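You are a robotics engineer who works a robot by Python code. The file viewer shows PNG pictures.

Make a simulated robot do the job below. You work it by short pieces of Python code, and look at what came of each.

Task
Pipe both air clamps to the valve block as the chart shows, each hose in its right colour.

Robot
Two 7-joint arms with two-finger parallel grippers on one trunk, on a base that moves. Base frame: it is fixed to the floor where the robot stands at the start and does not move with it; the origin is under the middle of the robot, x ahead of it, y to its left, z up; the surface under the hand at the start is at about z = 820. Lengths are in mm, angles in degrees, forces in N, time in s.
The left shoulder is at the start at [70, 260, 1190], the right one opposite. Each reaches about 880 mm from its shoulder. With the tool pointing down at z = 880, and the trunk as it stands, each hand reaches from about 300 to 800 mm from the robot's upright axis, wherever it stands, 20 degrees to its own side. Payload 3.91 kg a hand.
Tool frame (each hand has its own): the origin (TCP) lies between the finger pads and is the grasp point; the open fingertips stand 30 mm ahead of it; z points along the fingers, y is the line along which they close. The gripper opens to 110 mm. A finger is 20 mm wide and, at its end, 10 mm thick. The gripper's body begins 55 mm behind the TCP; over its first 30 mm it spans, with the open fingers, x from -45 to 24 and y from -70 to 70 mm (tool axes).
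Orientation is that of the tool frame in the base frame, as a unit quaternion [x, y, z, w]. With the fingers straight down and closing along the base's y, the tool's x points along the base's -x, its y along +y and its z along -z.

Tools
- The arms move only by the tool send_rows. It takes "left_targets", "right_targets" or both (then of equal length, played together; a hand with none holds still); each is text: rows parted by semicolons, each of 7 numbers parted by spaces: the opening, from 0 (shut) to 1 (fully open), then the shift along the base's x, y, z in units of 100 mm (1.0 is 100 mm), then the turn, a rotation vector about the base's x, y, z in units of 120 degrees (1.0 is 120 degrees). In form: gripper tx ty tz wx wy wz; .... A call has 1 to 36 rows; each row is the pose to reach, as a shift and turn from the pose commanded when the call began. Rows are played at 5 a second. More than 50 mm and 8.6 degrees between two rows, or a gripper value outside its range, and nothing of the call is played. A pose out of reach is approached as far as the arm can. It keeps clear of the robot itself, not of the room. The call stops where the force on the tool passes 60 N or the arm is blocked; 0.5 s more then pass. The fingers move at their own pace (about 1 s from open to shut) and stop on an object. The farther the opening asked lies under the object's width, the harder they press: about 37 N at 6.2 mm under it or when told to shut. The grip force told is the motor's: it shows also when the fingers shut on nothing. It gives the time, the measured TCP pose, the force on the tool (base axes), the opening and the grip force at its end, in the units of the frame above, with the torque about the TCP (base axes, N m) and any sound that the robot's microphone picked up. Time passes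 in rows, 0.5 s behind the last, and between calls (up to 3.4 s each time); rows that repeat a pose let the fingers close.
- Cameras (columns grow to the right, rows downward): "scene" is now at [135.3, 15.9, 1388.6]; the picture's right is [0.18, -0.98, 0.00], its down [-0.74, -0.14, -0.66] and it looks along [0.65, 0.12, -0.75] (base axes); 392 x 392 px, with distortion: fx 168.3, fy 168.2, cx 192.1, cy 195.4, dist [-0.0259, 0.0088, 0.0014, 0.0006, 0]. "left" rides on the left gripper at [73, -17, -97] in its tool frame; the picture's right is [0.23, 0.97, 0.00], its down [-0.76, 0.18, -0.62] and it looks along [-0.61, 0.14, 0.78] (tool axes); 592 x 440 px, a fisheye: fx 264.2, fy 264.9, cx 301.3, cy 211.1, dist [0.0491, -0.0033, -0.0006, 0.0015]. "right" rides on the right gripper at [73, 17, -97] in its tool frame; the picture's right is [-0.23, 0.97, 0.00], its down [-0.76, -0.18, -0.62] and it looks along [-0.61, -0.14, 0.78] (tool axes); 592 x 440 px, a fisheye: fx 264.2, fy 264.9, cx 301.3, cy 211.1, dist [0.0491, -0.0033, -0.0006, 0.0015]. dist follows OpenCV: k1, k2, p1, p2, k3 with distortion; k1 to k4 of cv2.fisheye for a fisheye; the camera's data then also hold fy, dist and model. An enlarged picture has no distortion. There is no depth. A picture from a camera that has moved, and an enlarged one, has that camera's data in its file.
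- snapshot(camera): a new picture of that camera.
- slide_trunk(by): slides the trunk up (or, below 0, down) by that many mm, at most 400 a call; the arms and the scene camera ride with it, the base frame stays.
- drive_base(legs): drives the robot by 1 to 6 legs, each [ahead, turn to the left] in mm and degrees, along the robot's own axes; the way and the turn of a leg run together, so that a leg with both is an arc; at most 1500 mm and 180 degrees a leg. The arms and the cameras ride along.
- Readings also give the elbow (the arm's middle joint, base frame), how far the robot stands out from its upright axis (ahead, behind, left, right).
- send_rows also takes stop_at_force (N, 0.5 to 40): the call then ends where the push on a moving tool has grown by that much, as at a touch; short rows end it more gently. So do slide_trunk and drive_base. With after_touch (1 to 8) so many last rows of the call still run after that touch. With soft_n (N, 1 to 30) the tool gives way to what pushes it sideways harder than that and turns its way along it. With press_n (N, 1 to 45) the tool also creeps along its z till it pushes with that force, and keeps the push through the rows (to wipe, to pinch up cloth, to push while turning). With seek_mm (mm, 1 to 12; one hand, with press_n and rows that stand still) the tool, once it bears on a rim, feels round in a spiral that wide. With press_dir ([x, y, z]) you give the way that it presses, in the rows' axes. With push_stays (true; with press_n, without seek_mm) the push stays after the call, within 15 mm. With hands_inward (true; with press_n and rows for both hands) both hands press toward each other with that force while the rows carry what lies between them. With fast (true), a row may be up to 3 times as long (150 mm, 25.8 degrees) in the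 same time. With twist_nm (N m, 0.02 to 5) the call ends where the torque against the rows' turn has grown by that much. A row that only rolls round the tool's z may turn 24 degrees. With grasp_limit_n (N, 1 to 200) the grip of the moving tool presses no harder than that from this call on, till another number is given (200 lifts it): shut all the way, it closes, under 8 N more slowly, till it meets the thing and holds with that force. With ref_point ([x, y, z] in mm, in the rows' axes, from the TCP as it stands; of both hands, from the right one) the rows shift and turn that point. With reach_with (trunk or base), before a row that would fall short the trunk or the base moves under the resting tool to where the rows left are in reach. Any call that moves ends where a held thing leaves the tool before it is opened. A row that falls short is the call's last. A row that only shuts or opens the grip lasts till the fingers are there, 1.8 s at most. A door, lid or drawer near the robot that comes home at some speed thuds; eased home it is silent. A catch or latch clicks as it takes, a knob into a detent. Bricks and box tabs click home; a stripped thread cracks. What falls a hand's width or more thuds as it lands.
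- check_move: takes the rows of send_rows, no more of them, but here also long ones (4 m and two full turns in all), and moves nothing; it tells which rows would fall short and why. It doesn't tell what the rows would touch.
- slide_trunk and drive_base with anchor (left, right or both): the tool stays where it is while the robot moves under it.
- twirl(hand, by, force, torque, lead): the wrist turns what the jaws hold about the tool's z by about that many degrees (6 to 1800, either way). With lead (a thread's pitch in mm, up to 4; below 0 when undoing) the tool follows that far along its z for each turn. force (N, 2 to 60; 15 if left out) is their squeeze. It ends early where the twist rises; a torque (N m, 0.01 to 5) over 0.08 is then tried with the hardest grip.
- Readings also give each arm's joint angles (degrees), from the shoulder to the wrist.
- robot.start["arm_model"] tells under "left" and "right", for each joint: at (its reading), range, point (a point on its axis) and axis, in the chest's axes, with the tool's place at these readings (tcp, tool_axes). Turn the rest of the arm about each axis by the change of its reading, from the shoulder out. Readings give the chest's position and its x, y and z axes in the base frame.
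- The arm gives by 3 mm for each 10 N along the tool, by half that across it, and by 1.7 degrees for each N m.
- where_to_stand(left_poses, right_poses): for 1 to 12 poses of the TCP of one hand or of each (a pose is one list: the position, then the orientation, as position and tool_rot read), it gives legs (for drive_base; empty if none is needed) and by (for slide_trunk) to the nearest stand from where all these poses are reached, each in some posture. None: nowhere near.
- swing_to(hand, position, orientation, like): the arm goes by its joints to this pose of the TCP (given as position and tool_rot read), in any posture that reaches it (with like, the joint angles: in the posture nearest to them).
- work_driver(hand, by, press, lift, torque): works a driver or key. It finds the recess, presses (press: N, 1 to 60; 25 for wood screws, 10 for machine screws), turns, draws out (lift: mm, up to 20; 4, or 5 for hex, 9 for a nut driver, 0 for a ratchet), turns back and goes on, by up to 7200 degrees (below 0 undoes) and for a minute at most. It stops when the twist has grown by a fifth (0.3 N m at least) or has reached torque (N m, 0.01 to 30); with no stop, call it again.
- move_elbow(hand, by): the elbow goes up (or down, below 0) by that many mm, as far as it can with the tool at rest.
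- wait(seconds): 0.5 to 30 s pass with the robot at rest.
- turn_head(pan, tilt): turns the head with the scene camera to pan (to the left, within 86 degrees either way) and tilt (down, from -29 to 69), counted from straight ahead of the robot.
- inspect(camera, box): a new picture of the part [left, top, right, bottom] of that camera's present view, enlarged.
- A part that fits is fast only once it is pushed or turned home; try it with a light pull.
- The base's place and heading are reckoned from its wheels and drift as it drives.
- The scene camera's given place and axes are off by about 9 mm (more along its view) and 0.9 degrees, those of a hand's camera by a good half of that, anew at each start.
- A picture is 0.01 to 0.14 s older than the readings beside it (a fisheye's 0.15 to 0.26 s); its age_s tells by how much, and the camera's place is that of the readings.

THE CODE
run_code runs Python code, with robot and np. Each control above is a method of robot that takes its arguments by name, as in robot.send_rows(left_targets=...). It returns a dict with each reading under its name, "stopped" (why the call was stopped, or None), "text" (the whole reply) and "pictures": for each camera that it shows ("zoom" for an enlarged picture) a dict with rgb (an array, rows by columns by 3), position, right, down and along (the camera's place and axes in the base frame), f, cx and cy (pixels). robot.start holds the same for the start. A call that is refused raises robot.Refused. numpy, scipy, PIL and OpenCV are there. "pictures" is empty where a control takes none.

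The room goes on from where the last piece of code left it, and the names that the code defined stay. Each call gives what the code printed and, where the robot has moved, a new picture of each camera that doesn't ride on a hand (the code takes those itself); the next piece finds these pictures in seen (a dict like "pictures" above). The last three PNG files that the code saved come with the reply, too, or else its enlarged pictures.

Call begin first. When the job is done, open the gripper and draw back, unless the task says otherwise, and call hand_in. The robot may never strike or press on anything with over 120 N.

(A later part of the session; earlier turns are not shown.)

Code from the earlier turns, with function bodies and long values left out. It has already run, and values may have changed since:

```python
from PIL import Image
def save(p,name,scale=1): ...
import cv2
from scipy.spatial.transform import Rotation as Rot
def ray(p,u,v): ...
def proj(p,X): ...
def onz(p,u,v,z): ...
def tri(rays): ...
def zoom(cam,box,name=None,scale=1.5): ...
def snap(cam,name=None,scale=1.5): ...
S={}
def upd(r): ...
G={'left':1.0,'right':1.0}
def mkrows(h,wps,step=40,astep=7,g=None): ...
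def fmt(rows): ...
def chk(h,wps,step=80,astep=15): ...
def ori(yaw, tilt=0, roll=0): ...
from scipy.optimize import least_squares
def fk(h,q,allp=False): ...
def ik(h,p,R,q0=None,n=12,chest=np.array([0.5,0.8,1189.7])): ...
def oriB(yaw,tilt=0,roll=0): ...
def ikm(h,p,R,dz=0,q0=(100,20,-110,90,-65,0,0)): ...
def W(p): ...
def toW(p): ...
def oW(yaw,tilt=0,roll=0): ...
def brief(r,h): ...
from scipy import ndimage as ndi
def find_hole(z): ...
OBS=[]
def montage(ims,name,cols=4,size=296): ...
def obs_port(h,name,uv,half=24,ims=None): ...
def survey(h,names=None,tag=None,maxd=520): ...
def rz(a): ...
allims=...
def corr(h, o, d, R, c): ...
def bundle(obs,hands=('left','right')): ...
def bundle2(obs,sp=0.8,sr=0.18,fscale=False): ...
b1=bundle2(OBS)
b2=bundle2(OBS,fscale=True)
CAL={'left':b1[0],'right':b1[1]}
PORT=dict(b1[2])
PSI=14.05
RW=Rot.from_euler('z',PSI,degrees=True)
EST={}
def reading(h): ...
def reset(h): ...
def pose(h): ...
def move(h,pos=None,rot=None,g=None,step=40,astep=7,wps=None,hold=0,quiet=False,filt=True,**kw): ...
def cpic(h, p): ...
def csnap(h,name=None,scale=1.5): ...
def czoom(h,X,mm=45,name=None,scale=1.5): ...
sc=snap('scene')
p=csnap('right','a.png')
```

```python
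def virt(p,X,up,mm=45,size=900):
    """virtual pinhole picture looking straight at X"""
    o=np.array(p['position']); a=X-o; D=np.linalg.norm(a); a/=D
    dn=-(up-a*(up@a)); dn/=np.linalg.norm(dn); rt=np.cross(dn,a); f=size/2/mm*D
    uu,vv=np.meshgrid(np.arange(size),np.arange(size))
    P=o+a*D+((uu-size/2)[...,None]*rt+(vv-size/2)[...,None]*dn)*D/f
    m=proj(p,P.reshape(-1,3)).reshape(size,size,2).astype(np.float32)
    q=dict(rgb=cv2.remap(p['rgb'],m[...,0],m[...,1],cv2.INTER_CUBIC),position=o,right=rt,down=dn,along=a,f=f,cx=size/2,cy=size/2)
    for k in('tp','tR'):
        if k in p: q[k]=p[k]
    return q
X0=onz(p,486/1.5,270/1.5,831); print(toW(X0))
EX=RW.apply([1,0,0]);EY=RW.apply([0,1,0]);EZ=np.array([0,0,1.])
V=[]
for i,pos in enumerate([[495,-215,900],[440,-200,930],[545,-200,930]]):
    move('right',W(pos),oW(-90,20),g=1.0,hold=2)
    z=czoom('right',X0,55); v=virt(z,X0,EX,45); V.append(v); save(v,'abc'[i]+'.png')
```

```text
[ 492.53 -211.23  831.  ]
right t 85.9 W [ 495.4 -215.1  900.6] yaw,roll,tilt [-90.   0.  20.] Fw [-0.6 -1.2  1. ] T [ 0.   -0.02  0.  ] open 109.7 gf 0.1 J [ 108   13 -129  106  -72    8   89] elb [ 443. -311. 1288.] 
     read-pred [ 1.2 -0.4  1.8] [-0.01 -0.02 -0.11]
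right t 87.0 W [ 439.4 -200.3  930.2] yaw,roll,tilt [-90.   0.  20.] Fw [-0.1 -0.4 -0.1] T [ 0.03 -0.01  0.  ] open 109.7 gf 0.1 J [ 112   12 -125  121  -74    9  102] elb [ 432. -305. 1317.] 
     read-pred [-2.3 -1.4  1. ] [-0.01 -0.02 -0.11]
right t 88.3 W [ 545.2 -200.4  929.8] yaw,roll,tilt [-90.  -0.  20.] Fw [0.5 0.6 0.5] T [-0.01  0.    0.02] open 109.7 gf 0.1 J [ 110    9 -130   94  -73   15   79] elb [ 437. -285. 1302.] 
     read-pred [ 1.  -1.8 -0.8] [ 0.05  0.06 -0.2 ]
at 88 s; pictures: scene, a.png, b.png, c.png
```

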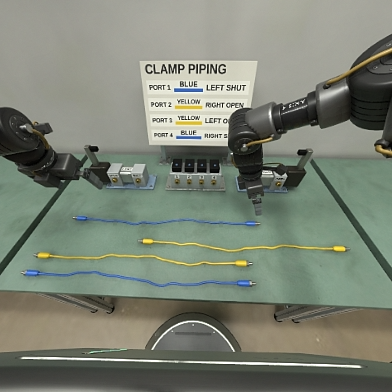

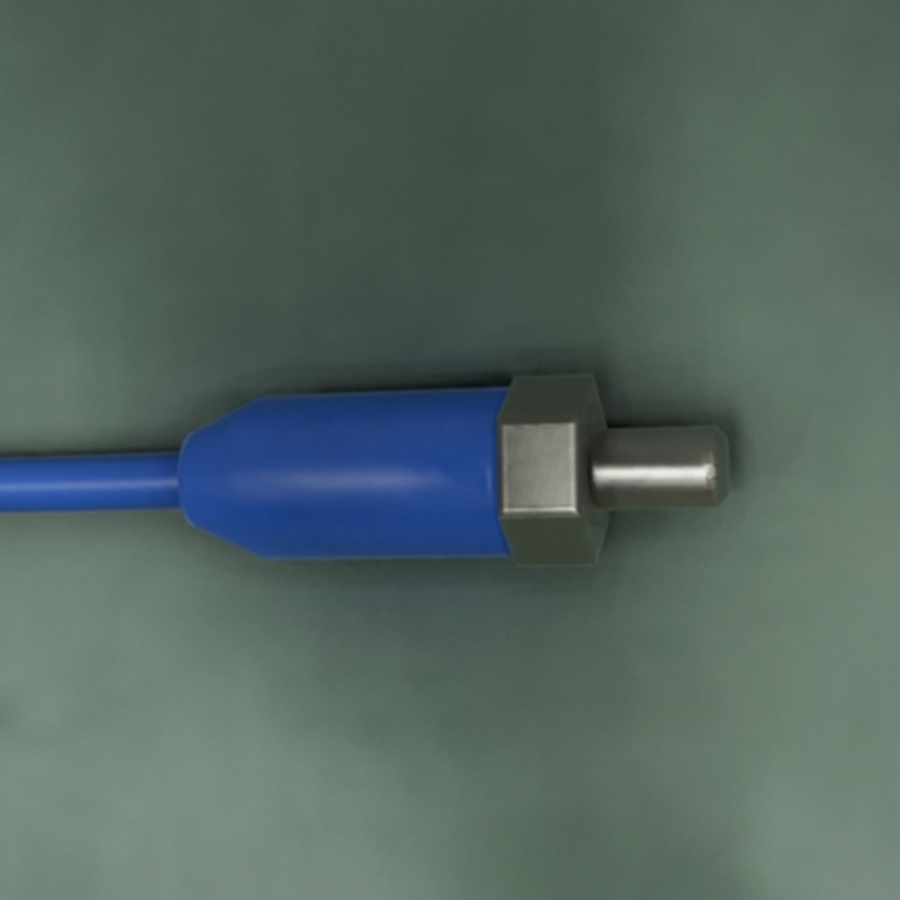

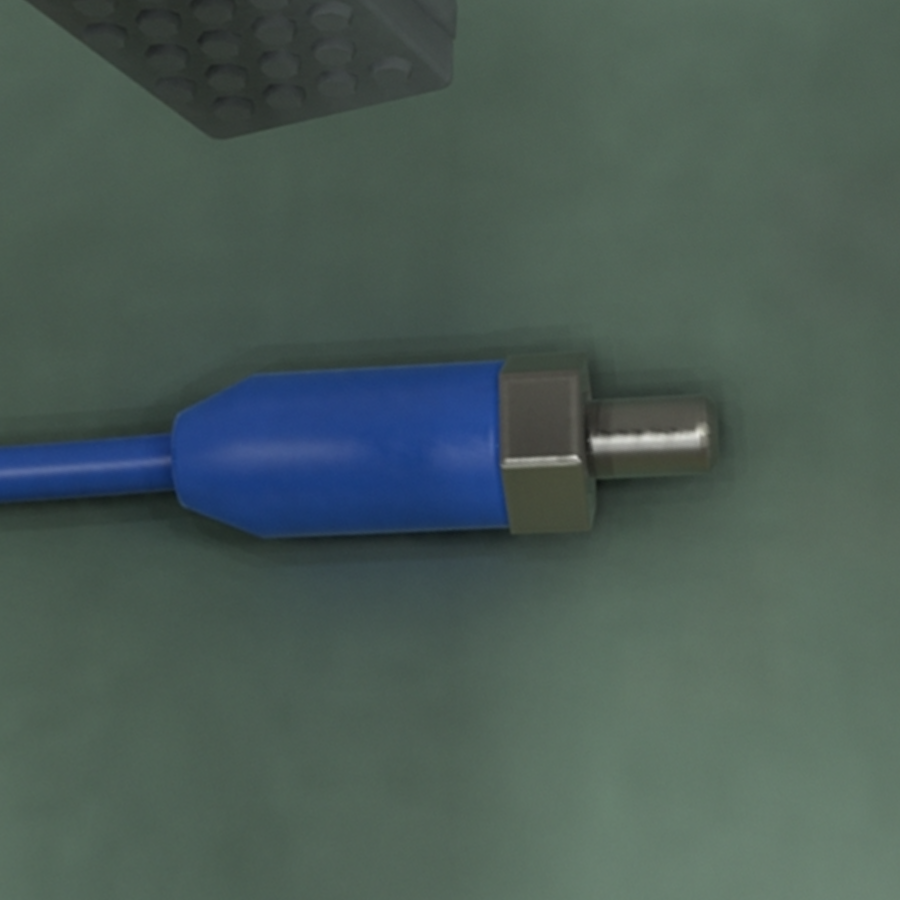

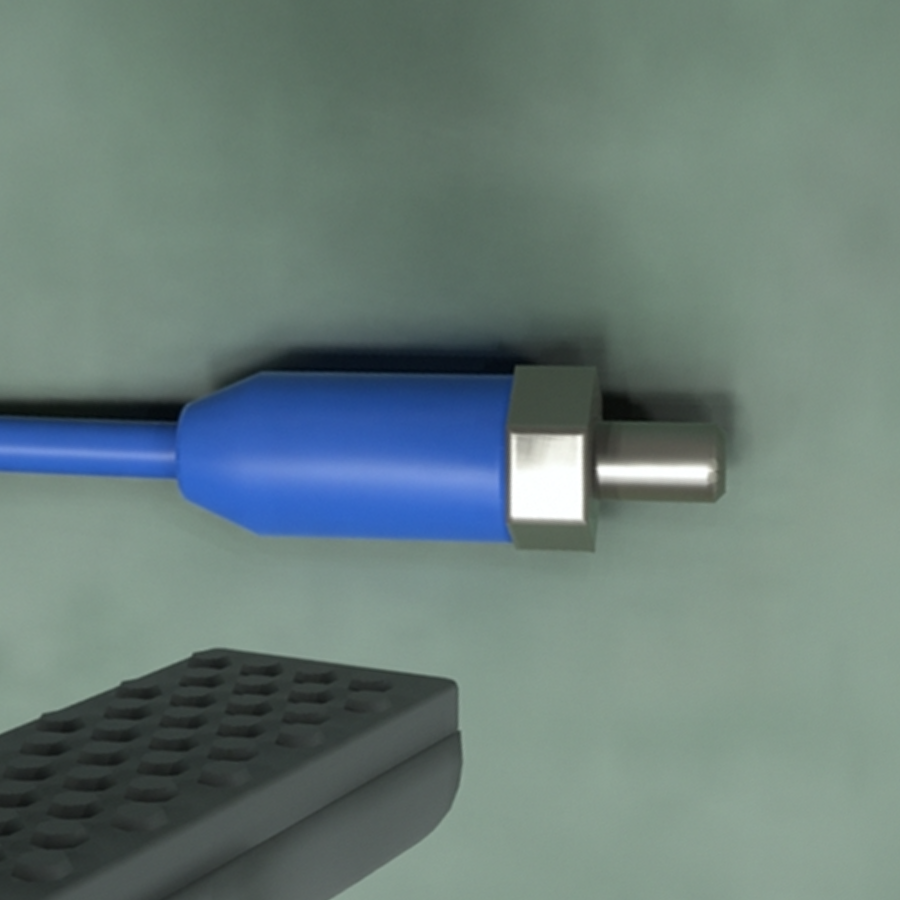

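```python
pts={'tip':[(726,466),(716,434),(723,462)],'hexF':[(600,469),(592,442),(597,459)],'hexR':[(513,471),(508,445),(514,458)],'cone':[(262,478),(260,456),(260,454)],'rear':[(184,480),(177,461),(182,450)]}
PP={}
for k,l in pts.items():
    X,e=tri([ray(v,*uv) for v,uv in zip(V,l)]); PP[k]=X; print(k,toW(X),np.round(e,2),'from tip',np.linalg.norm(X-PP['tip']).round(1))
v=V[0]
for nm,k,px in(('sleeve','cone',559-397),('sleeve','hexR',555-388),('hex','hexF',566-375),('pin','tip',506-426),('hose','rear',508-453)):
    print(nm,px*((PP[k]-v['position'])@v['along'])/v['f'])
```

```text
tip [ 491.6  -238.23  833.32] [1.43 0.96 0.61] from tip 0.0
hexF [ 491.55 -225.99  832.42] [1.38 0.9  0.57] from tip 12.3
hexR [ 491.49 -217.64  832.69] [1.33 0.85 0.64] from tip 20.6
cone [ 491.3  -192.23  832.77] [1.41 0.7  0.75] from tip 46.0
rear [ 491.35 -183.75  831.97] [1.48 0.71 0.87] from tip 54.5
sleeve 16.385604990387236
sleeve 16.427511925124474
hex 18.637839102724385
pin 7.660809005096994
hose 5.63785607999989
at 88 s; pictures: none, as the robot has not moved
```

```python
dv=[RW.apply(np.array(d)*k) for d,k in (((1.2,-0.4,1.8),2/3),((-2.3,-1.4,1.0),.75),((1,-1.8,-.8),.8))]
for a in (0,0.5,1):
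  print(a)
  for k,l in pts.items():
    rr=[ray(v,*uv) for v,uv in zip(V,l)]
    X,e=tri([(o+a*d_,d) for (o,d),d_ in zip(rr,dv)]); print('  ',k,toW(X),np.round(e,2))
for i in range(4):
    r=upd(robot.wait(seconds=0.5)); print(toW(r['right_position']),r['trunk travel left (down, up)'],r['chest position'],r['robot x, y, heading'])
```

```text
0
   tip [ 491.6  -238.23  833.32] [1.43 0.96 0.61]
   hexF [ 491.55 -225.99  832.42] [1.38 0.9  0.57]
   hexR [ 491.49 -217.64  832.69] [1.33 0.85 0.64]
   cone [ 491.3  -192.23  832.77] [1.41 0.7  0.75]
   rear [ 491.35 -183.75  831.97] [1.48 0.71 0.87]
0.5
   tip [ 491.84 -238.65  831.28] [0.96 0.66 0.63]
   hexF [ 491.78 -226.27  830.44] [0.91 0.59 0.59]
   hexR [ 491.71 -217.83  830.76] [0.96 0.53 0.76]
   cone [ 491.51 -192.19  830.98] [1.21 0.41 0.83]
   rear [ 491.55 -183.63  830.21] [1.34 0.37 1.1 ]
1
   tip [ 492.07 -239.06  829.23] [0.72 0.38 0.81]
   hexF [ 492.   -226.55  828.45] [0.72 0.3  0.81]
   hexR [ 491.93 -218.03  828.83] [0.93 0.23 1.02]
   cone [ 491.71 -192.15  829.18] [1.38 0.29 1.11]
   rear [ 491.75 -183.52  828.45] [1.54 0.1  1.45]
[ 546.19 -201.63  929.  ] [-700.0, 240.0] [140.1, -95.5, 1189.4] [138.8, -96.0, 15.4]
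[ 546.29 -201.65  928.9 ] [-700.0, 240.0] [140.2, -95.5, 1189.4] [138.8, -96.0, 15.4]
[ 546.29 -201.65  928.9 ] [-700.0, 240.0] [140.2, -95.5, 1189.4] [138.8, -96.0, 15.4]
[ 546.29 -201.65  928.9 ] [-700.0, 240.0] [140.2, -95.5, 1189.4] [138.8, -96.0, 15.4]
at 90 s; pictures: scene
```

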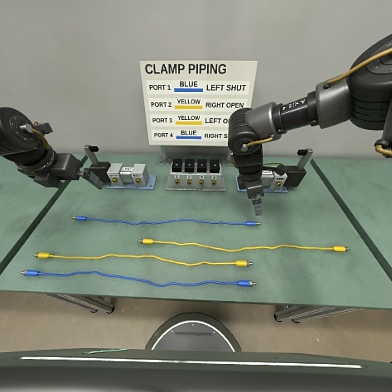

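```python
def pose(h): return reading(h)
def move(h,pos=None,rot=None,g=None,step=40,astep=7,wps=None,hold=0,quiet=False,**kw):
    if g is not None: G[h]=g
    rows=mkrows(h,wps or [(pos,rot)],step,astep)
    rows+= [rows[-1]]*hold
    assert len(rows)<=36,len(rows)
    r=upd(robot.send_rows(**{h+'_targets':fmt(rows)},**kw))
    if not quiet or r['stopped']: brief(r,h)
    return r
def rel(h,dW=(0,0,0),**kw): return move(h,pose(h)[0]+RW.apply(np.array(dW,float)),None,**kw)
def grip(h,mm,n=4,**kw):
    G[h]=mm/110; r=upd(robot.send_rows(**{h+'_targets':fmt([[G[h],0,0,0,0,0,0]]*n)},**kw)); brief(r,h); return r
ZP=828.8
def cmask(rgb,col):
    hsv=cv2.cvtColor(cv2.GaussianBlur(rgb,(0,0),1.0),cv2.COLOR_RGB2HSV)
    if col=='b': return (hsv[...,0]>100)&(hsv[...,0]<125)&(hsv[...,1]>105)&(hsv[...,2]>45)
    return (hsv[...,0]>17)&(hsv[...,0]<34)&(hsv[...,1]>125)&(hsv[...,2]>70)
def ortho(p,C,ex,ey,mm=50,ppm=8):
    n=int(2*mm*ppm); uu,vv=np.meshgrid(np.arange(n),np.arange(n))
    P=C+((uu-n/2)[...,None]*ex-(vv-n/2)[...,None]*ey)/ppm
    m=proj(p,P.reshape(-1,3)).reshape(n,n,2).astype(np.float32)
    return cv2.remap(p['rgb'],m[...,0],m[...,1],cv2.INTER_CUBIC)
def dirW(yaw): return RW.apply([np.cos(np.radians(yaw)),np.sin(np.radians(yaw)),0])
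PROF=[(0,3.2),(1,3.9),(12.5,3.9),(12.5,9.0),(21,9.0),(21,8.4),(47,8.4),(55.5,4.5)]
def draw_plug(img,p,tip,ax,color=(255,0,0)):
    for sgn in(1,-1):
        pts=[]
        for s,r in PROF:
            c=tip-ax*s; n=np.cross(ax,c-p['position']); n/=np.linalg.norm(n); pts.append(c+sgn*r*n)
        cv2.polylines(img,[np.round(proj(p,np.array(pts))*16).astype(np.int32)],False,color,1,cv2.LINE_AA,4)
    u=proj(p,tip)[0]; cv2.drawMarker(img,(int(u[0]),int(u[1])),color,cv2.MARKER_CROSS,14,1)
def find_plug(h,X,yaw,col,name='a.png',z=None):
    X=np.array(X,float); X[2]=z or ZP; zz=czoom(h,X,58); ppm=8; mm=50
    for it in range(2):
        ex=dirW(yaw); ey=np.cross(EZ,ex); im=ortho(zz,X,ex,ey,mm,ppm); m=ndi.binary_fill_holes(cmask(im,col))
        dt=ndi.distance_transform_edt(m); core=dt>6.3*ppm; lab,n=ndi.label(core)
        cs=ndi.center_of_mass(core,lab,range(1,n+1)); i=int(np.argmin([np.hypot(c[0]-mm*ppm,c[1]-mm*ppm) for c in cs]))
        body=(ndi.distance_transform_edt(lab!=i+1)<6.6*ppm)&m
        vv,uu=np.nonzero(body); P=np.c_[uu-mm*ppm,-(vv-mm*ppm)]/ppm; c=P.mean(0)
        if it==0:
            w,U=np.linalg.eigh(np.cov((P-c).T)); a=U[:,1]*np.sign(U[0,1])
            X=X+ex*c[0]+ey*c[1]; yaw+=np.degrees(np.arctan2(a[1],a[0]))
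        else:
            us=np.arange(int((mm-7)*ppm),int((mm+11)*ppm)); mid=[];wd=[]
            l2,_=ndi.label(m); mb=l2==l2[mm*ppm,mm*ppm]
            for u in us:
                col_=np.nonzero(mb[int((mm-10.5)*ppm):int((mm+10.5)*ppm),u])[0]+int((mm-10.5)*ppm); mid.append(-((col_.min()+col_.max())/2-mm*ppm)/ppm); wd.append((col_.max()-col_.min())/ppm)
            k,b=np.polyfit((us-mm*ppm)/ppm,mid,1)
            fr=[]
            for off in(-7.6,7.6):
                v=int(round((mm-(b+k*14+off))*ppm)); row=np.nonzero(mb[v,:int((mm+24)*ppm)])[0]; fr.append((row.max()-mm*ppm)/ppm)
            s=np.mean(fr)+0.4; F=X+ex*s+ey*(b+k*s); yaw+=np.degrees(np.arctan(k))
    ax=dirW(yaw); tip=F+ax*21
    v=virt(zz,tip-ax*28,np.cross(EZ,ax),45,700); img=v['rgb'].copy(); draw_plug(img,v,tip,ax); Image.fromarray(img).save(name)
    print('plug tip W',toW(tip).round(1),'yaw %.1f'%yaw,'width %.1f'%np.mean(wd),'front',np.round(fr,1))
    return tip,yaw
TILT=20; GS=34.0
def tcp_for(tip,yaw,zoff=24.6):
    # TCP so that the fingers' centre line crosses the plug axis GS behind its tip
    R=oW(yaw,TILT); zt=R.apply([0,0,1]); return tip-dirW(yaw)*GS-zt*zoff/np.cos(np.radians(TILT)),R
move('right',W([492,-196,895]),oW(-90,20),g=0.45,hold=2)
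tip,yaw=find_plug('right',W([492,-205,0]),-90,'b')
```

```text
right t 91.3 W [ 491.6 -196.5  895.2] yaw,roll,tilt [-89.6  -0.   19.5] Fw [ 0.1  0.2 -0.7] T [ 0.    0.02 -0.02] open 50.0 gf 0.1 J [ 107   10 -128  106  -72    8   91] elb [ 442. -291. 1284.] 
plug tip W [ 492.3 -240.3  828.8] yaw -89.7 width 17.0 front [17.1 17.1]
at 91 s; pictures: scene, a.png
```

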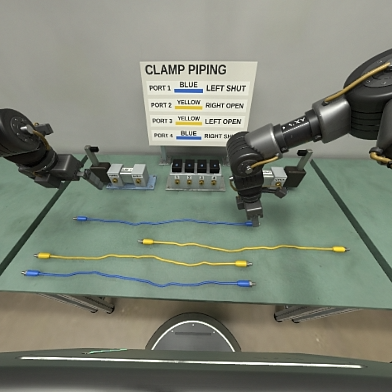

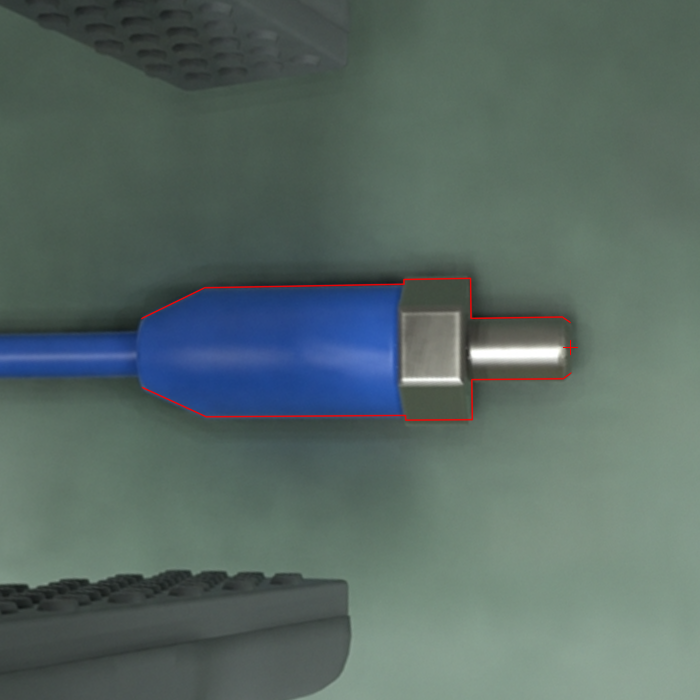

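```python
P,R=tcp_for(tip,yaw); print(toW(P))
move('right',P+[0,0,7],R,g=0.4,step=15,hold=1)
move('right',P+[0,0,-5],R,step=0.8,stop_at_force=2.5)
upd(robot.wait(seconds=0.6)); brief(S|{'text':''},'right')
z=czoom('right',tip-dirW(yaw)*28,58); save(virt(z,tip-dirW(yaw)*28,EX,45,700),'a.png')
```

```text
[ 492.08 -197.3   853.4 ]
right t 92.3 W [ 491.9 -195.7  860.4] yaw,roll,tilt [-89.7   0.   20.1] Fw [-0.4 -0.2  0.1] T [-0.01  0.    0.  ] open 43.8 gf 0.0 J [ 103    9 -130  103  -71    5   91] elb [ 451. -286. 1258.] 
right t 96.0 W [ 491.6 -197.3  852.8] yaw,roll,tilt [-89.6  -0.   20.1] Fw [ 1.  -0.6  0.2] T [-0.07  0.01  0.  ] open 43.8 gf 0.0 J [ 102    9 -130  103  -71    4   90] elb [ 453. -283. 1247.] STOP: stopped in row 16 (right hand): the force on the tool changed by as much as was asked; the commanded pose now lies on the row's line, as far along as the tool got
   > stopped in row 16 (right hand): the force on the tool changed by as much as was asked; the commanded pose now lies on the row's line, as far along as the tool got
right t 96.6 W [ 491.6 -197.3  852.8] yaw,roll,tilt [-89.7   0.   20.1] Fw [-1.4  0.9  0.2] T [ 0.02 -0.    0.01] open 43.8 gf 0.0 J [ 102    9 -130  103  -71    4   90] elb [ 453. -283. 1247.] 
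   >
at 97 s; pictures: scene, a.png
```

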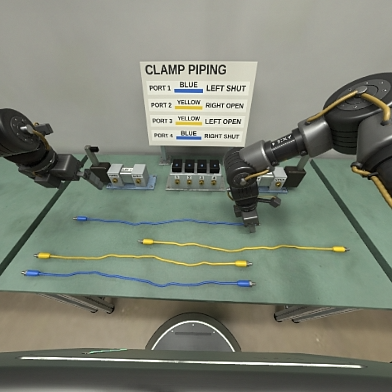

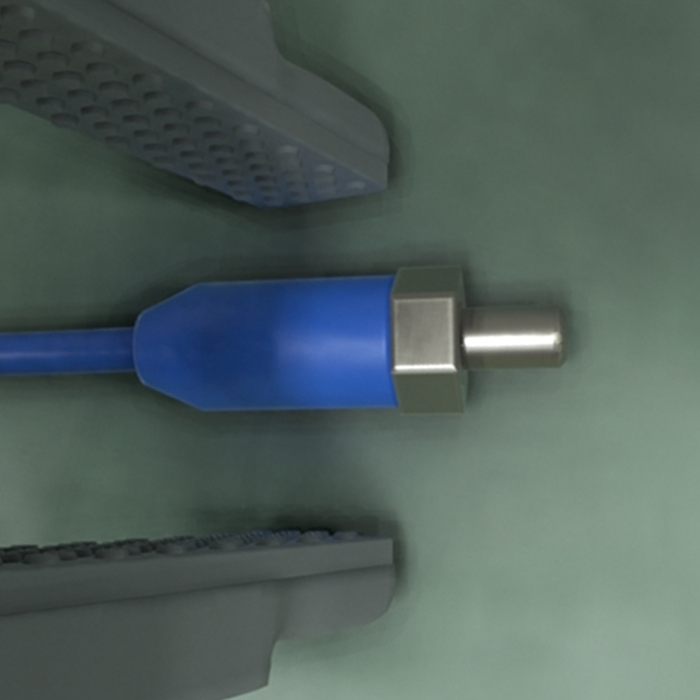

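```python
rel('right',(0.3,0.5,0.5))
grip('right',0,6)
p,R=pose('right'); print('tip in tool (from table fit)',R.inv().apply(tip-p),R.inv().apply(dirW(yaw)))
tip2,yaw2=find_plug('right',tip-dirW(yaw)*34,yaw,'b','a.png')
print('tip in tool',R.inv().apply(tip2-p),R.inv().apply(dirW(yaw2)))
TT={'right':(R.inv().apply(tip2-p),R.inv().apply(dirW(yaw2)))}
def show_hand(h,name='b.png',mm=45):
    p,R=pose(h); t=p+R.apply(TT[h][0]); a=R.apply(TT[h][1])
    z=czoom(h,t-a*20,58); v=virt(z,t-a*20,np.cross(-R.apply([0,0,1]),a),mm,700); img=v['rgb'].copy(); draw_plug(img,v,t,a); Image.fromarray(img).save(name); return v
rel('right',(0,0,50),step=15,hold=1)
v=show_hand('right')
```

```text
right t 96.8 W [ 491.6 -197.3  852.8] yaw,roll,tilt [-89.7   0.   20.1] Fw [-0.2 -0.3  0.3] T [-0.01  0.01  0.02] open 43.8 gf 0.0 J [ 102    9 -130  103  -71    4   90] elb [ 450. -285. 1248.] 
right t 98.6 W [ 491.5 -194.8  851.1] yaw,roll,tilt [-89.7   0.   20.1] Fw [-0.1  0.3  0.6] T [ 0.01 -0.01  0.  ] open 15.5 gf 36.4 J [ 102    9 -130  103  -71    4   90] elb [ 451. -287. 1247.] 
tip in tool (from table fit) [34.98 -0.55 36.55] [0.94 0.   0.34]
plug tip W [ 486.4 -240.1  828.8] yaw -98.3 width 15.9 front [16.6 15.2]
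tip in tool [34.78  5.3  36.48] [0.93 0.15 0.34]
right t 100.0 W [ 491.4 -195.3  901.1] yaw,roll,tilt [-89.7   0.   20.1] Fw [-0.3  0.1 -0.9] T [-0.   -0.02  0.01] open 15.5 gf 37.5 J [ 107   10 -127  106  -74    8   91] elb [ 442. -290. 1285.]
at 100 s; pictures: scene, a.png, b.png
```

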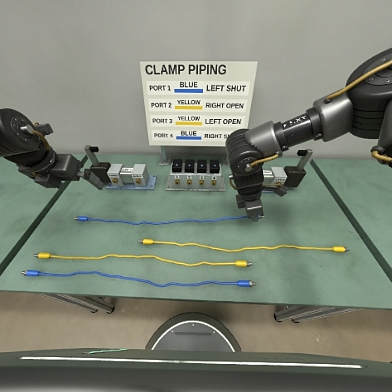

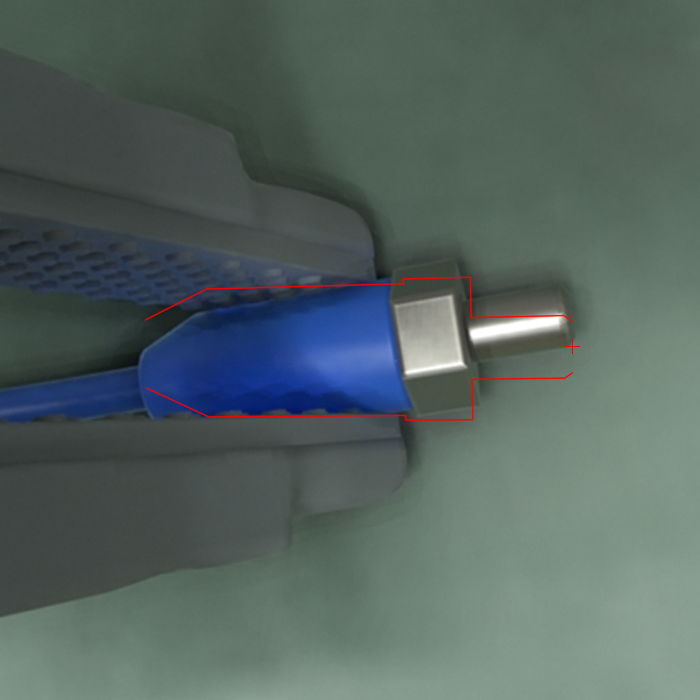

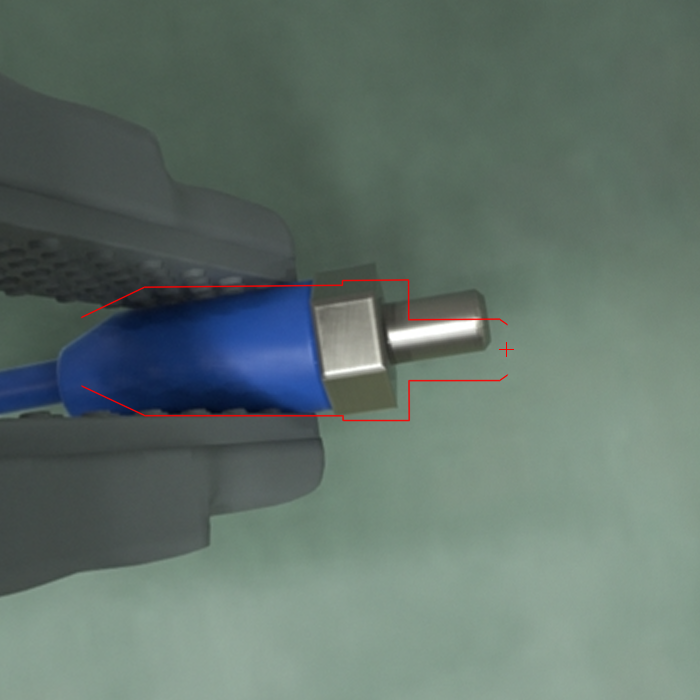

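```python
r=robot.snapshot(camera='right'); print(r.keys()); print(r['text'])
for h in('left','right'):
    ot=np.array([o['R'].inv().apply(o['o']-o['p']) for o in OBS if o['h']==h]); print(h,np.median(ot,0),ot.std(0))
p,R=pose('right'); print(R.inv().apply(r['pictures']['right']['position']-p))
for i in range(3):
    r=upd(robot.wait(seconds=0.5)); p,R=pose('right'); q=snap('right'); print(toW(p),R.inv().apply(q['position']-p),R.inv().apply(q['along']),R.inv().apply(q['right']))
v=show_hand('right')
```

```text
dict_keys(['stopped', 'text', 'taken', 'pictures'])
taken
left [ 73.01 -16.99 -97.22] [0.74 0.66 0.85]
right [ 73.37  17.45 -98.36] [0.67 0.98 0.84]
[ 73.25  17.73 -98.  ]
[ 491.28 -195.31  901.  ] [ 73.25  17.73 -98.  ] [-0.61 -0.14  0.78] [-0.23  0.97  0.  ]
[ 491.18 -195.29  901.  ] [ 73.33  17.84 -97.95] [-0.61 -0.14  0.78] [-0.23  0.97  0.  ]
[ 491.18 -195.29  901.  ] [ 73.33  17.84 -97.95] [-0.61 -0.14  0.78] [-0.23  0.97  0.  ]
at 102 s; pictures: scene, b.png
```

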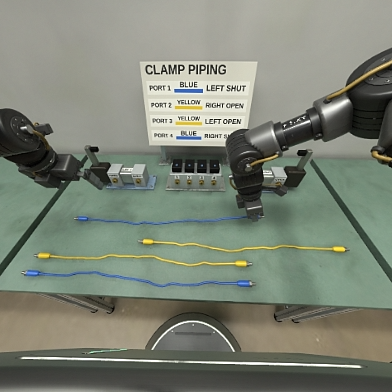

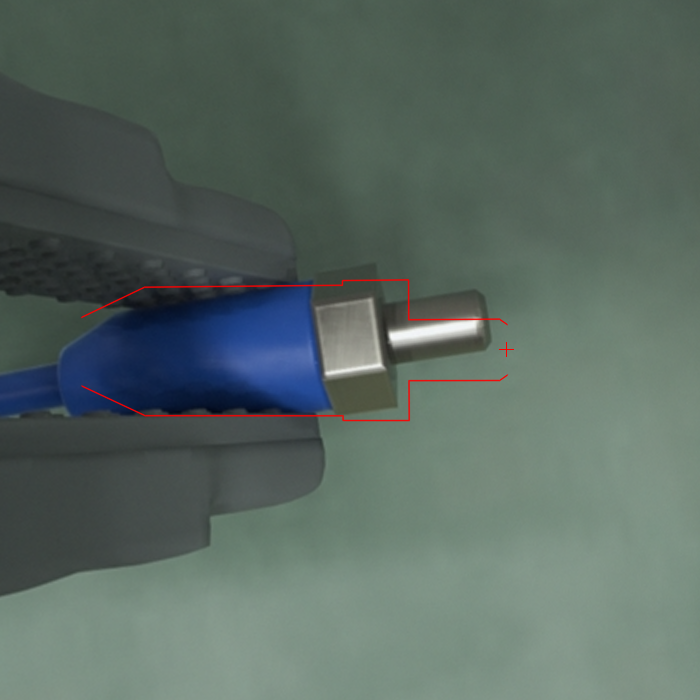

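```python
TT['right']=(np.array([33.0,0,35.5]),np.array([np.cos(np.radians(20)),0,np.sin(np.radians(20))]))
def pose_for(h,port,back,dy=0,dz=0):
    t,a=TT[h]; R0=oW(0,TILT); a0=R0.apply(a)
    w=np.cross(a0,EX); R=Rot.from_rotvec(w/max(np.linalg.norm(w),1e-9)*np.arcsin(np.linalg.norm(w)))*R0
    return PORT[port]-EX*back+EY*dy+EZ*dz-R.apply(t),R
P,R=pose_for('right','RS',35); print(toW(P))
move('right',wps=[(W([520,-225,905]),oW(-35,20)),(P,R)],step=20,astep=5)
chk('left',[(W([520,150,1000]),oW(-40,45)),(W([570,-10,960]),oW(-65,65))])
```

```text
[ 578.74 -238.28  897.44]
right t 105.6 W [ 579.7 -239.3  897.9] yaw,roll,tilt [-0.1 -0.2 20.2] Fw [0.5 0.1 0.8] T [ 0.02  0.03 -0.02] open 15.5 gf 37.5 J [ 105   32 -124  107  -56  -14  -17] elb [ 408. -431. 1261.] 
every row is in reach
at 106 s; pictures: scene
```

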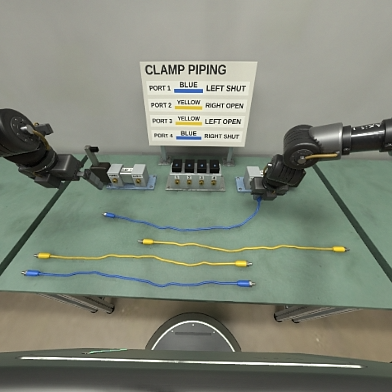

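```python
chk('left',[(W([520,150,1000]),oW(-40,45)),(W([560,-10,935]),oW(-65,68))])
move('left',wps=[(W([520,150,1000]),oW(-40,45)),(W([560,-10,935]),oW(-65,68))],g=0.3,step=30,hold=1)
def draw_port(img,p,X,color=(0,255,255)):
    th=np.linspace(0,2*np.pi,40)
    cv2.polylines(img,[np.round(proj(p,X+5.5*(np.cos(th)[:,None]*EY+np.sin(th)[:,None]*EZ))*16).astype(np.int32)],True,color,1,cv2.LINE_AA,4)
    cv2.polylines(img,[np.round(proj(p,np.array([X,X-EX*45]))*16).astype(np.int32)],False,color,1,cv2.LINE_AA,4)
def look2(h,port,mm=45,c=None,size=900):
    o='left' if h=='right' else 'right'
    p,R=pose(h); t=p+R.apply(TT[h][0]); a=R.apply(TT[h][1]); C=(t-a*8+PORT[port])/2 if c is None else c
    out=[]
    for cam,nm,up in((h,'a.png',EY),(o,'b.png',EZ)):
        z=czoom(cam,C,mm*1.25); v=virt(z,C,up,mm,size); img=v['rgb'].copy(); draw_plug(img,v,t,a); draw_port(img,v,PORT[port]); Image.fromarray(img).save(nm); out.append(v)
        print(cam,'tip px',proj(v,t)[0].round(0),'port px',proj(v,PORT[port])[0].round(0))
    return out
vv=look2('right','RS',55)
```

```text
every row is in reach
left t 110.3 W [561.1  -8.9 933.7] yaw,roll,tilt [-65.1   0.   68. ] Fw [-0.6 -0.2 -0.4] T [ 0.02  0.01 -0.02] open 32.9 gf 0.0 J [  78   29 -107  104    0  -12 -102] elb [ 396.  427. 1113.] 
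right tip px [341. 448.] port px [616. 453.]
left tip px [556. 458.] port px [285. 433.]
at 110 s; pictures: scene, a.png, b.png
```

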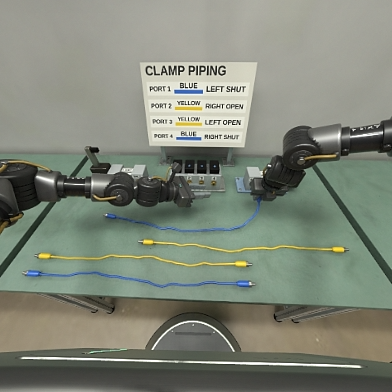

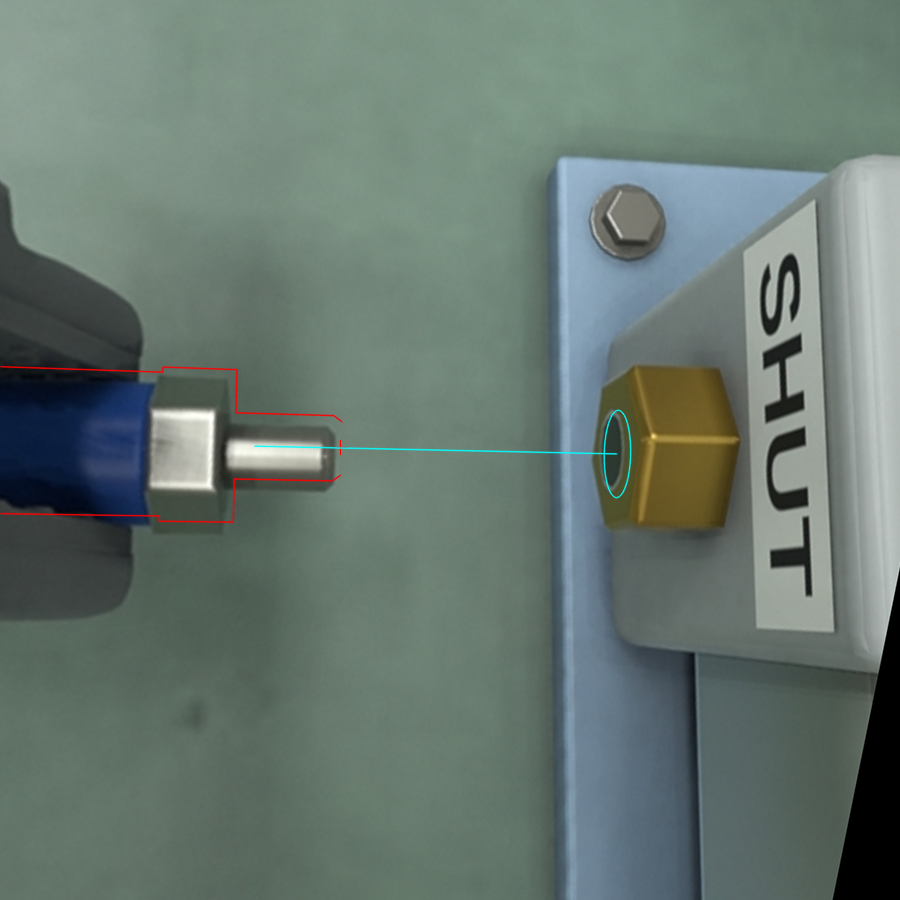

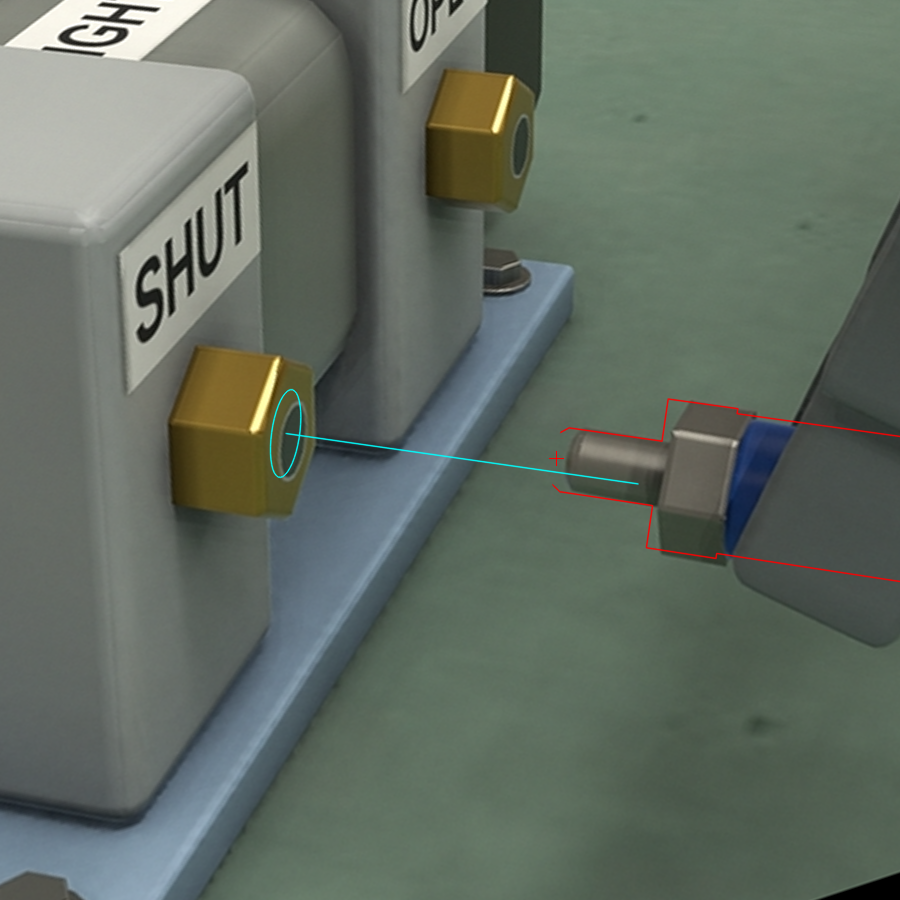

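```python
def meas(h,port,vv,tA,pA,tB,pB,setTT=True):
    rr=[]
    for v,t,pp in zip(vv,(tA,tB),(pA,pB)):
        o,d=ray(v,*pp); X=PORT[port]; sh=(X-o)-d*((X-o)@d); o2,d2=ray(v,*t); rr.append((o2+sh,d2))
    T,e=tri(rr); off=RW.inv().apply(T-PORT[port]); p,R=pose(h)
    print('tip - port (W)',off.round(2),'res',np.round(e,2),'tip in tool',R.inv().apply(T-p).round(1))
    if setTT: TT[h]=(R.inv().apply(T-p),TT[h][1])
    return off
off=meas('right','RS',vv,(333,458),(609,450),(573,459),(291,441))
rel('right',np.array([-6,0,0])-off,step=8,hold=2)
vv=look2('right','RS',30)
```

```text
tip - port (W) [-35.19  -2.06   1.94] res [0.45 0.45] tip in tool [32.6  1.8 35.1]
right t 111.7 W [ 607.4 -236.3  894.9] yaw,roll,tilt [-0.2 -0.  20.1] Fw [-0.2  0.  -0.3] T [-0.   -0.04 -0.02] open 15.5 gf 36.7 J [ 103   30 -123  100  -55  -12  -21] elb [ 417. -420. 1254.] 
right tip px [458. 452.] port px [562. 449.]
left tip px [441. 463.] port px [346. 418.]
at 112 s; pictures: scene, a.png, b.png
```

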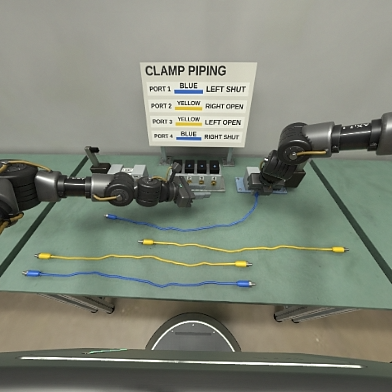

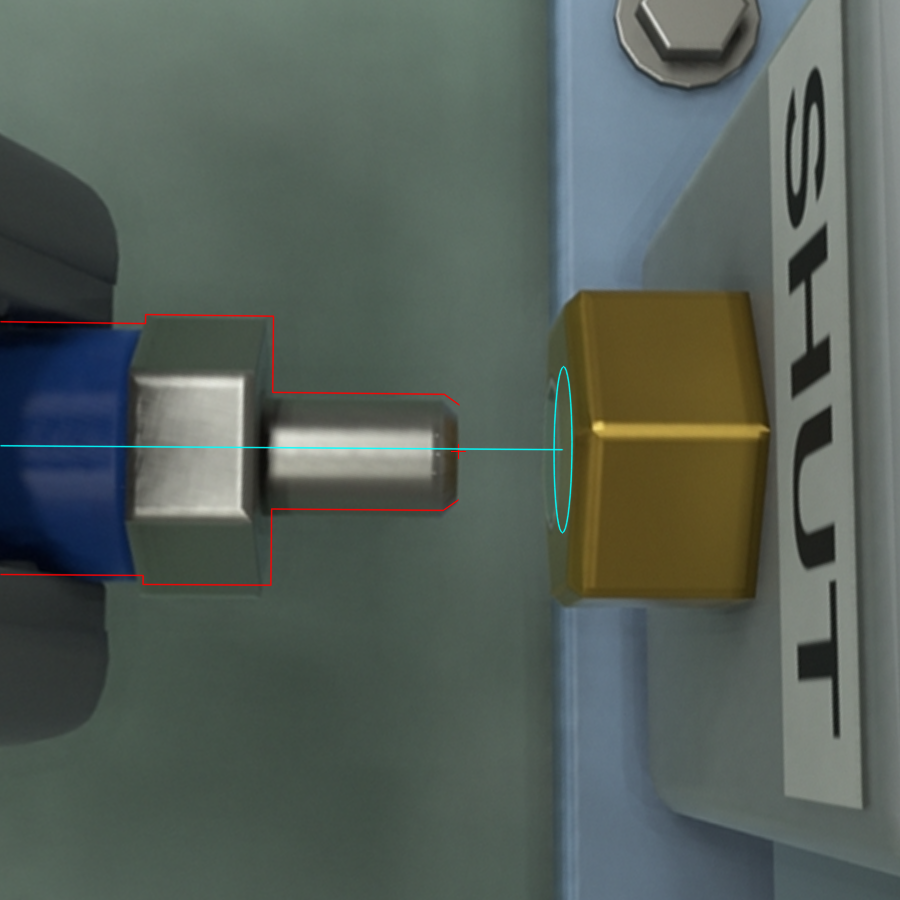

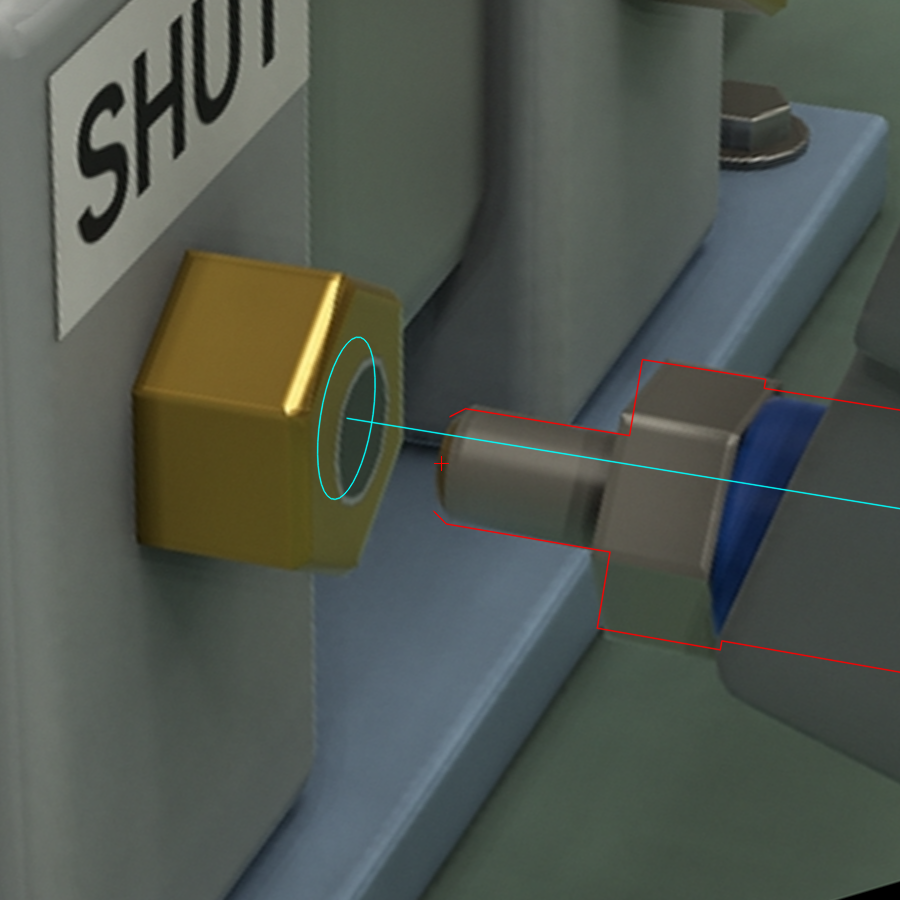

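```python
off=meas('right','RS',vv,(456,455),(551,453),(452,461),(361,431))
rel('right',np.array([-3,0,0])-off,step=3,hold=1)
r=rel('right',(17,0,0),step=0.8,stop_at_force=8)
vv=look2('right','RS',30,c=PORT['RS']-EX*8)
```

```text
tip - port (W) [-6.34 -0.06 -1.17] res [0.1 0.1] tip in tool [33.4  1.9 34.3]
right t 112.5 W [ 611.  -236.7  896.9] yaw,roll,tilt [-0.3 -0.1 20.1] Fw [-0.5 -0.1 -0.8] T [-0.02  0.01 -0.02] open 15.5 gf 36.8 J [ 103   30 -123   99  -55  -11  -21] elb [ 417. -419. 1254.] 
right t 117.0 W [ 621.2 -236.7  896.8] yaw,roll,tilt [-0.3  0.1 19.7] Fw [-0.3 -0.2 -1.7] T [ 0.04  0.06 -0.03] open 15.5 gf 37.3 J [ 103   29 -123   96  -55  -10  -23] elb [ 418. -412. 1251.] STOP: stopped in row 19 (right hand): the force on the tool changed by as much as was asked; the commanded pose now lies on the row's line, as far along as the tool got
   > stopped in row 19 (right hand): the force on the tool changed by as much as was asked; the commanded pose now lies on the row's line, as far along as the tool got
right tip px [682. 455.] port px [570. 449.]
left tip px [238. 406.] port px [338. 432.]
at 117 s; pictures: scene, a.png, b.png
```

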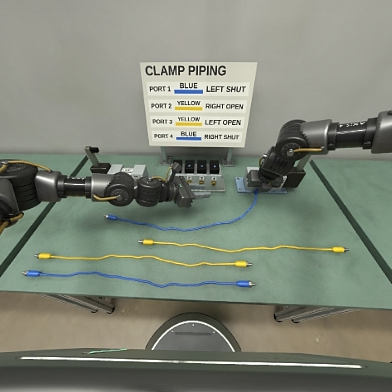

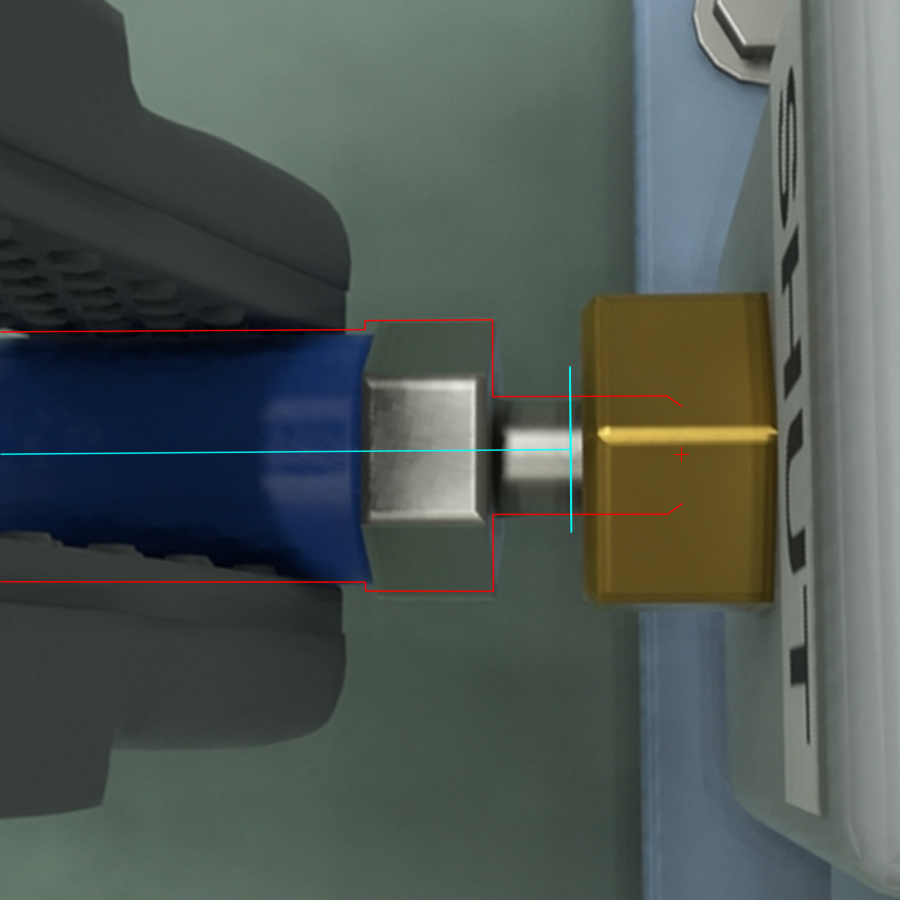

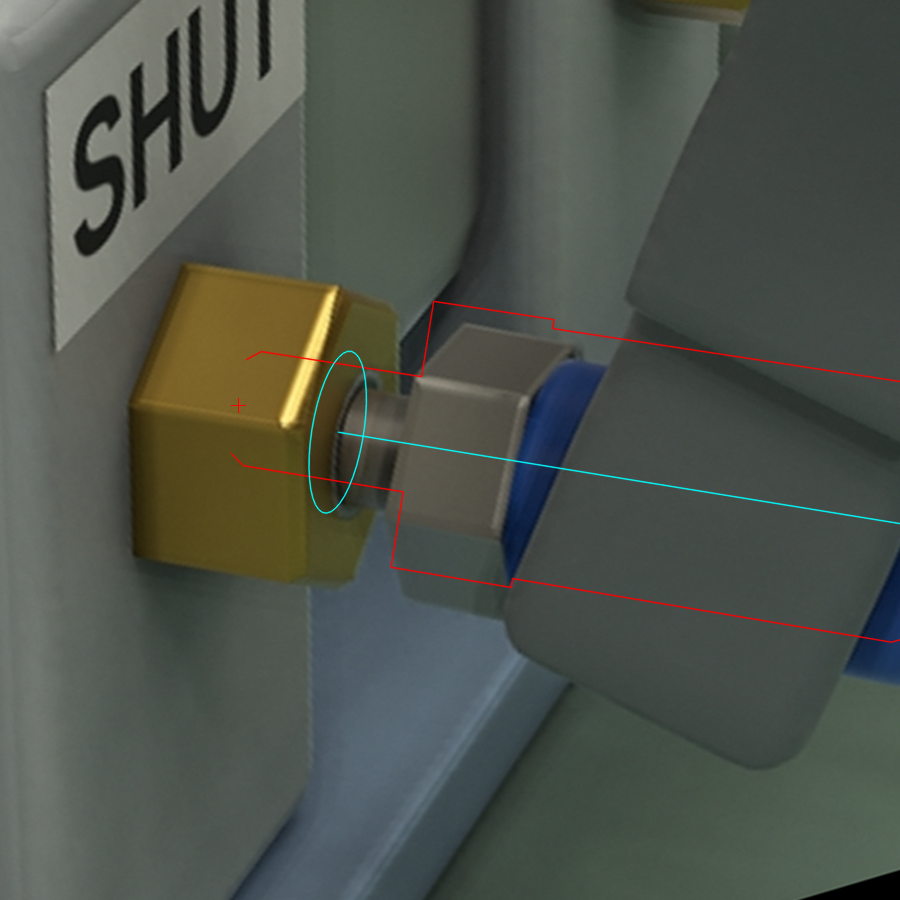

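```python
r=rel('right',(12,0,0),step=0.8,stop_at_force=22)
vv=look2('right','RS',30,c=PORT['RS']-EX*8)
```

```text
right t 120.2 W [ 628.2 -237.8  897.1] yaw,roll,tilt [-0.2 -0.  19.2] Fw [-14.8   0.7  -1.3] T [0.02 0.39 0.02] open 15.5 gf 36.5 J [ 102   29 -123   93  -55   -8  -24] elb [ 423. -409. 1250.] 
   > heard: snap
right tip px [786. 468.] port px [570. 448.]
left tip px [151. 385.] port px [338. 432.]
at 120 s; pictures: scene, a.png, b.png
```

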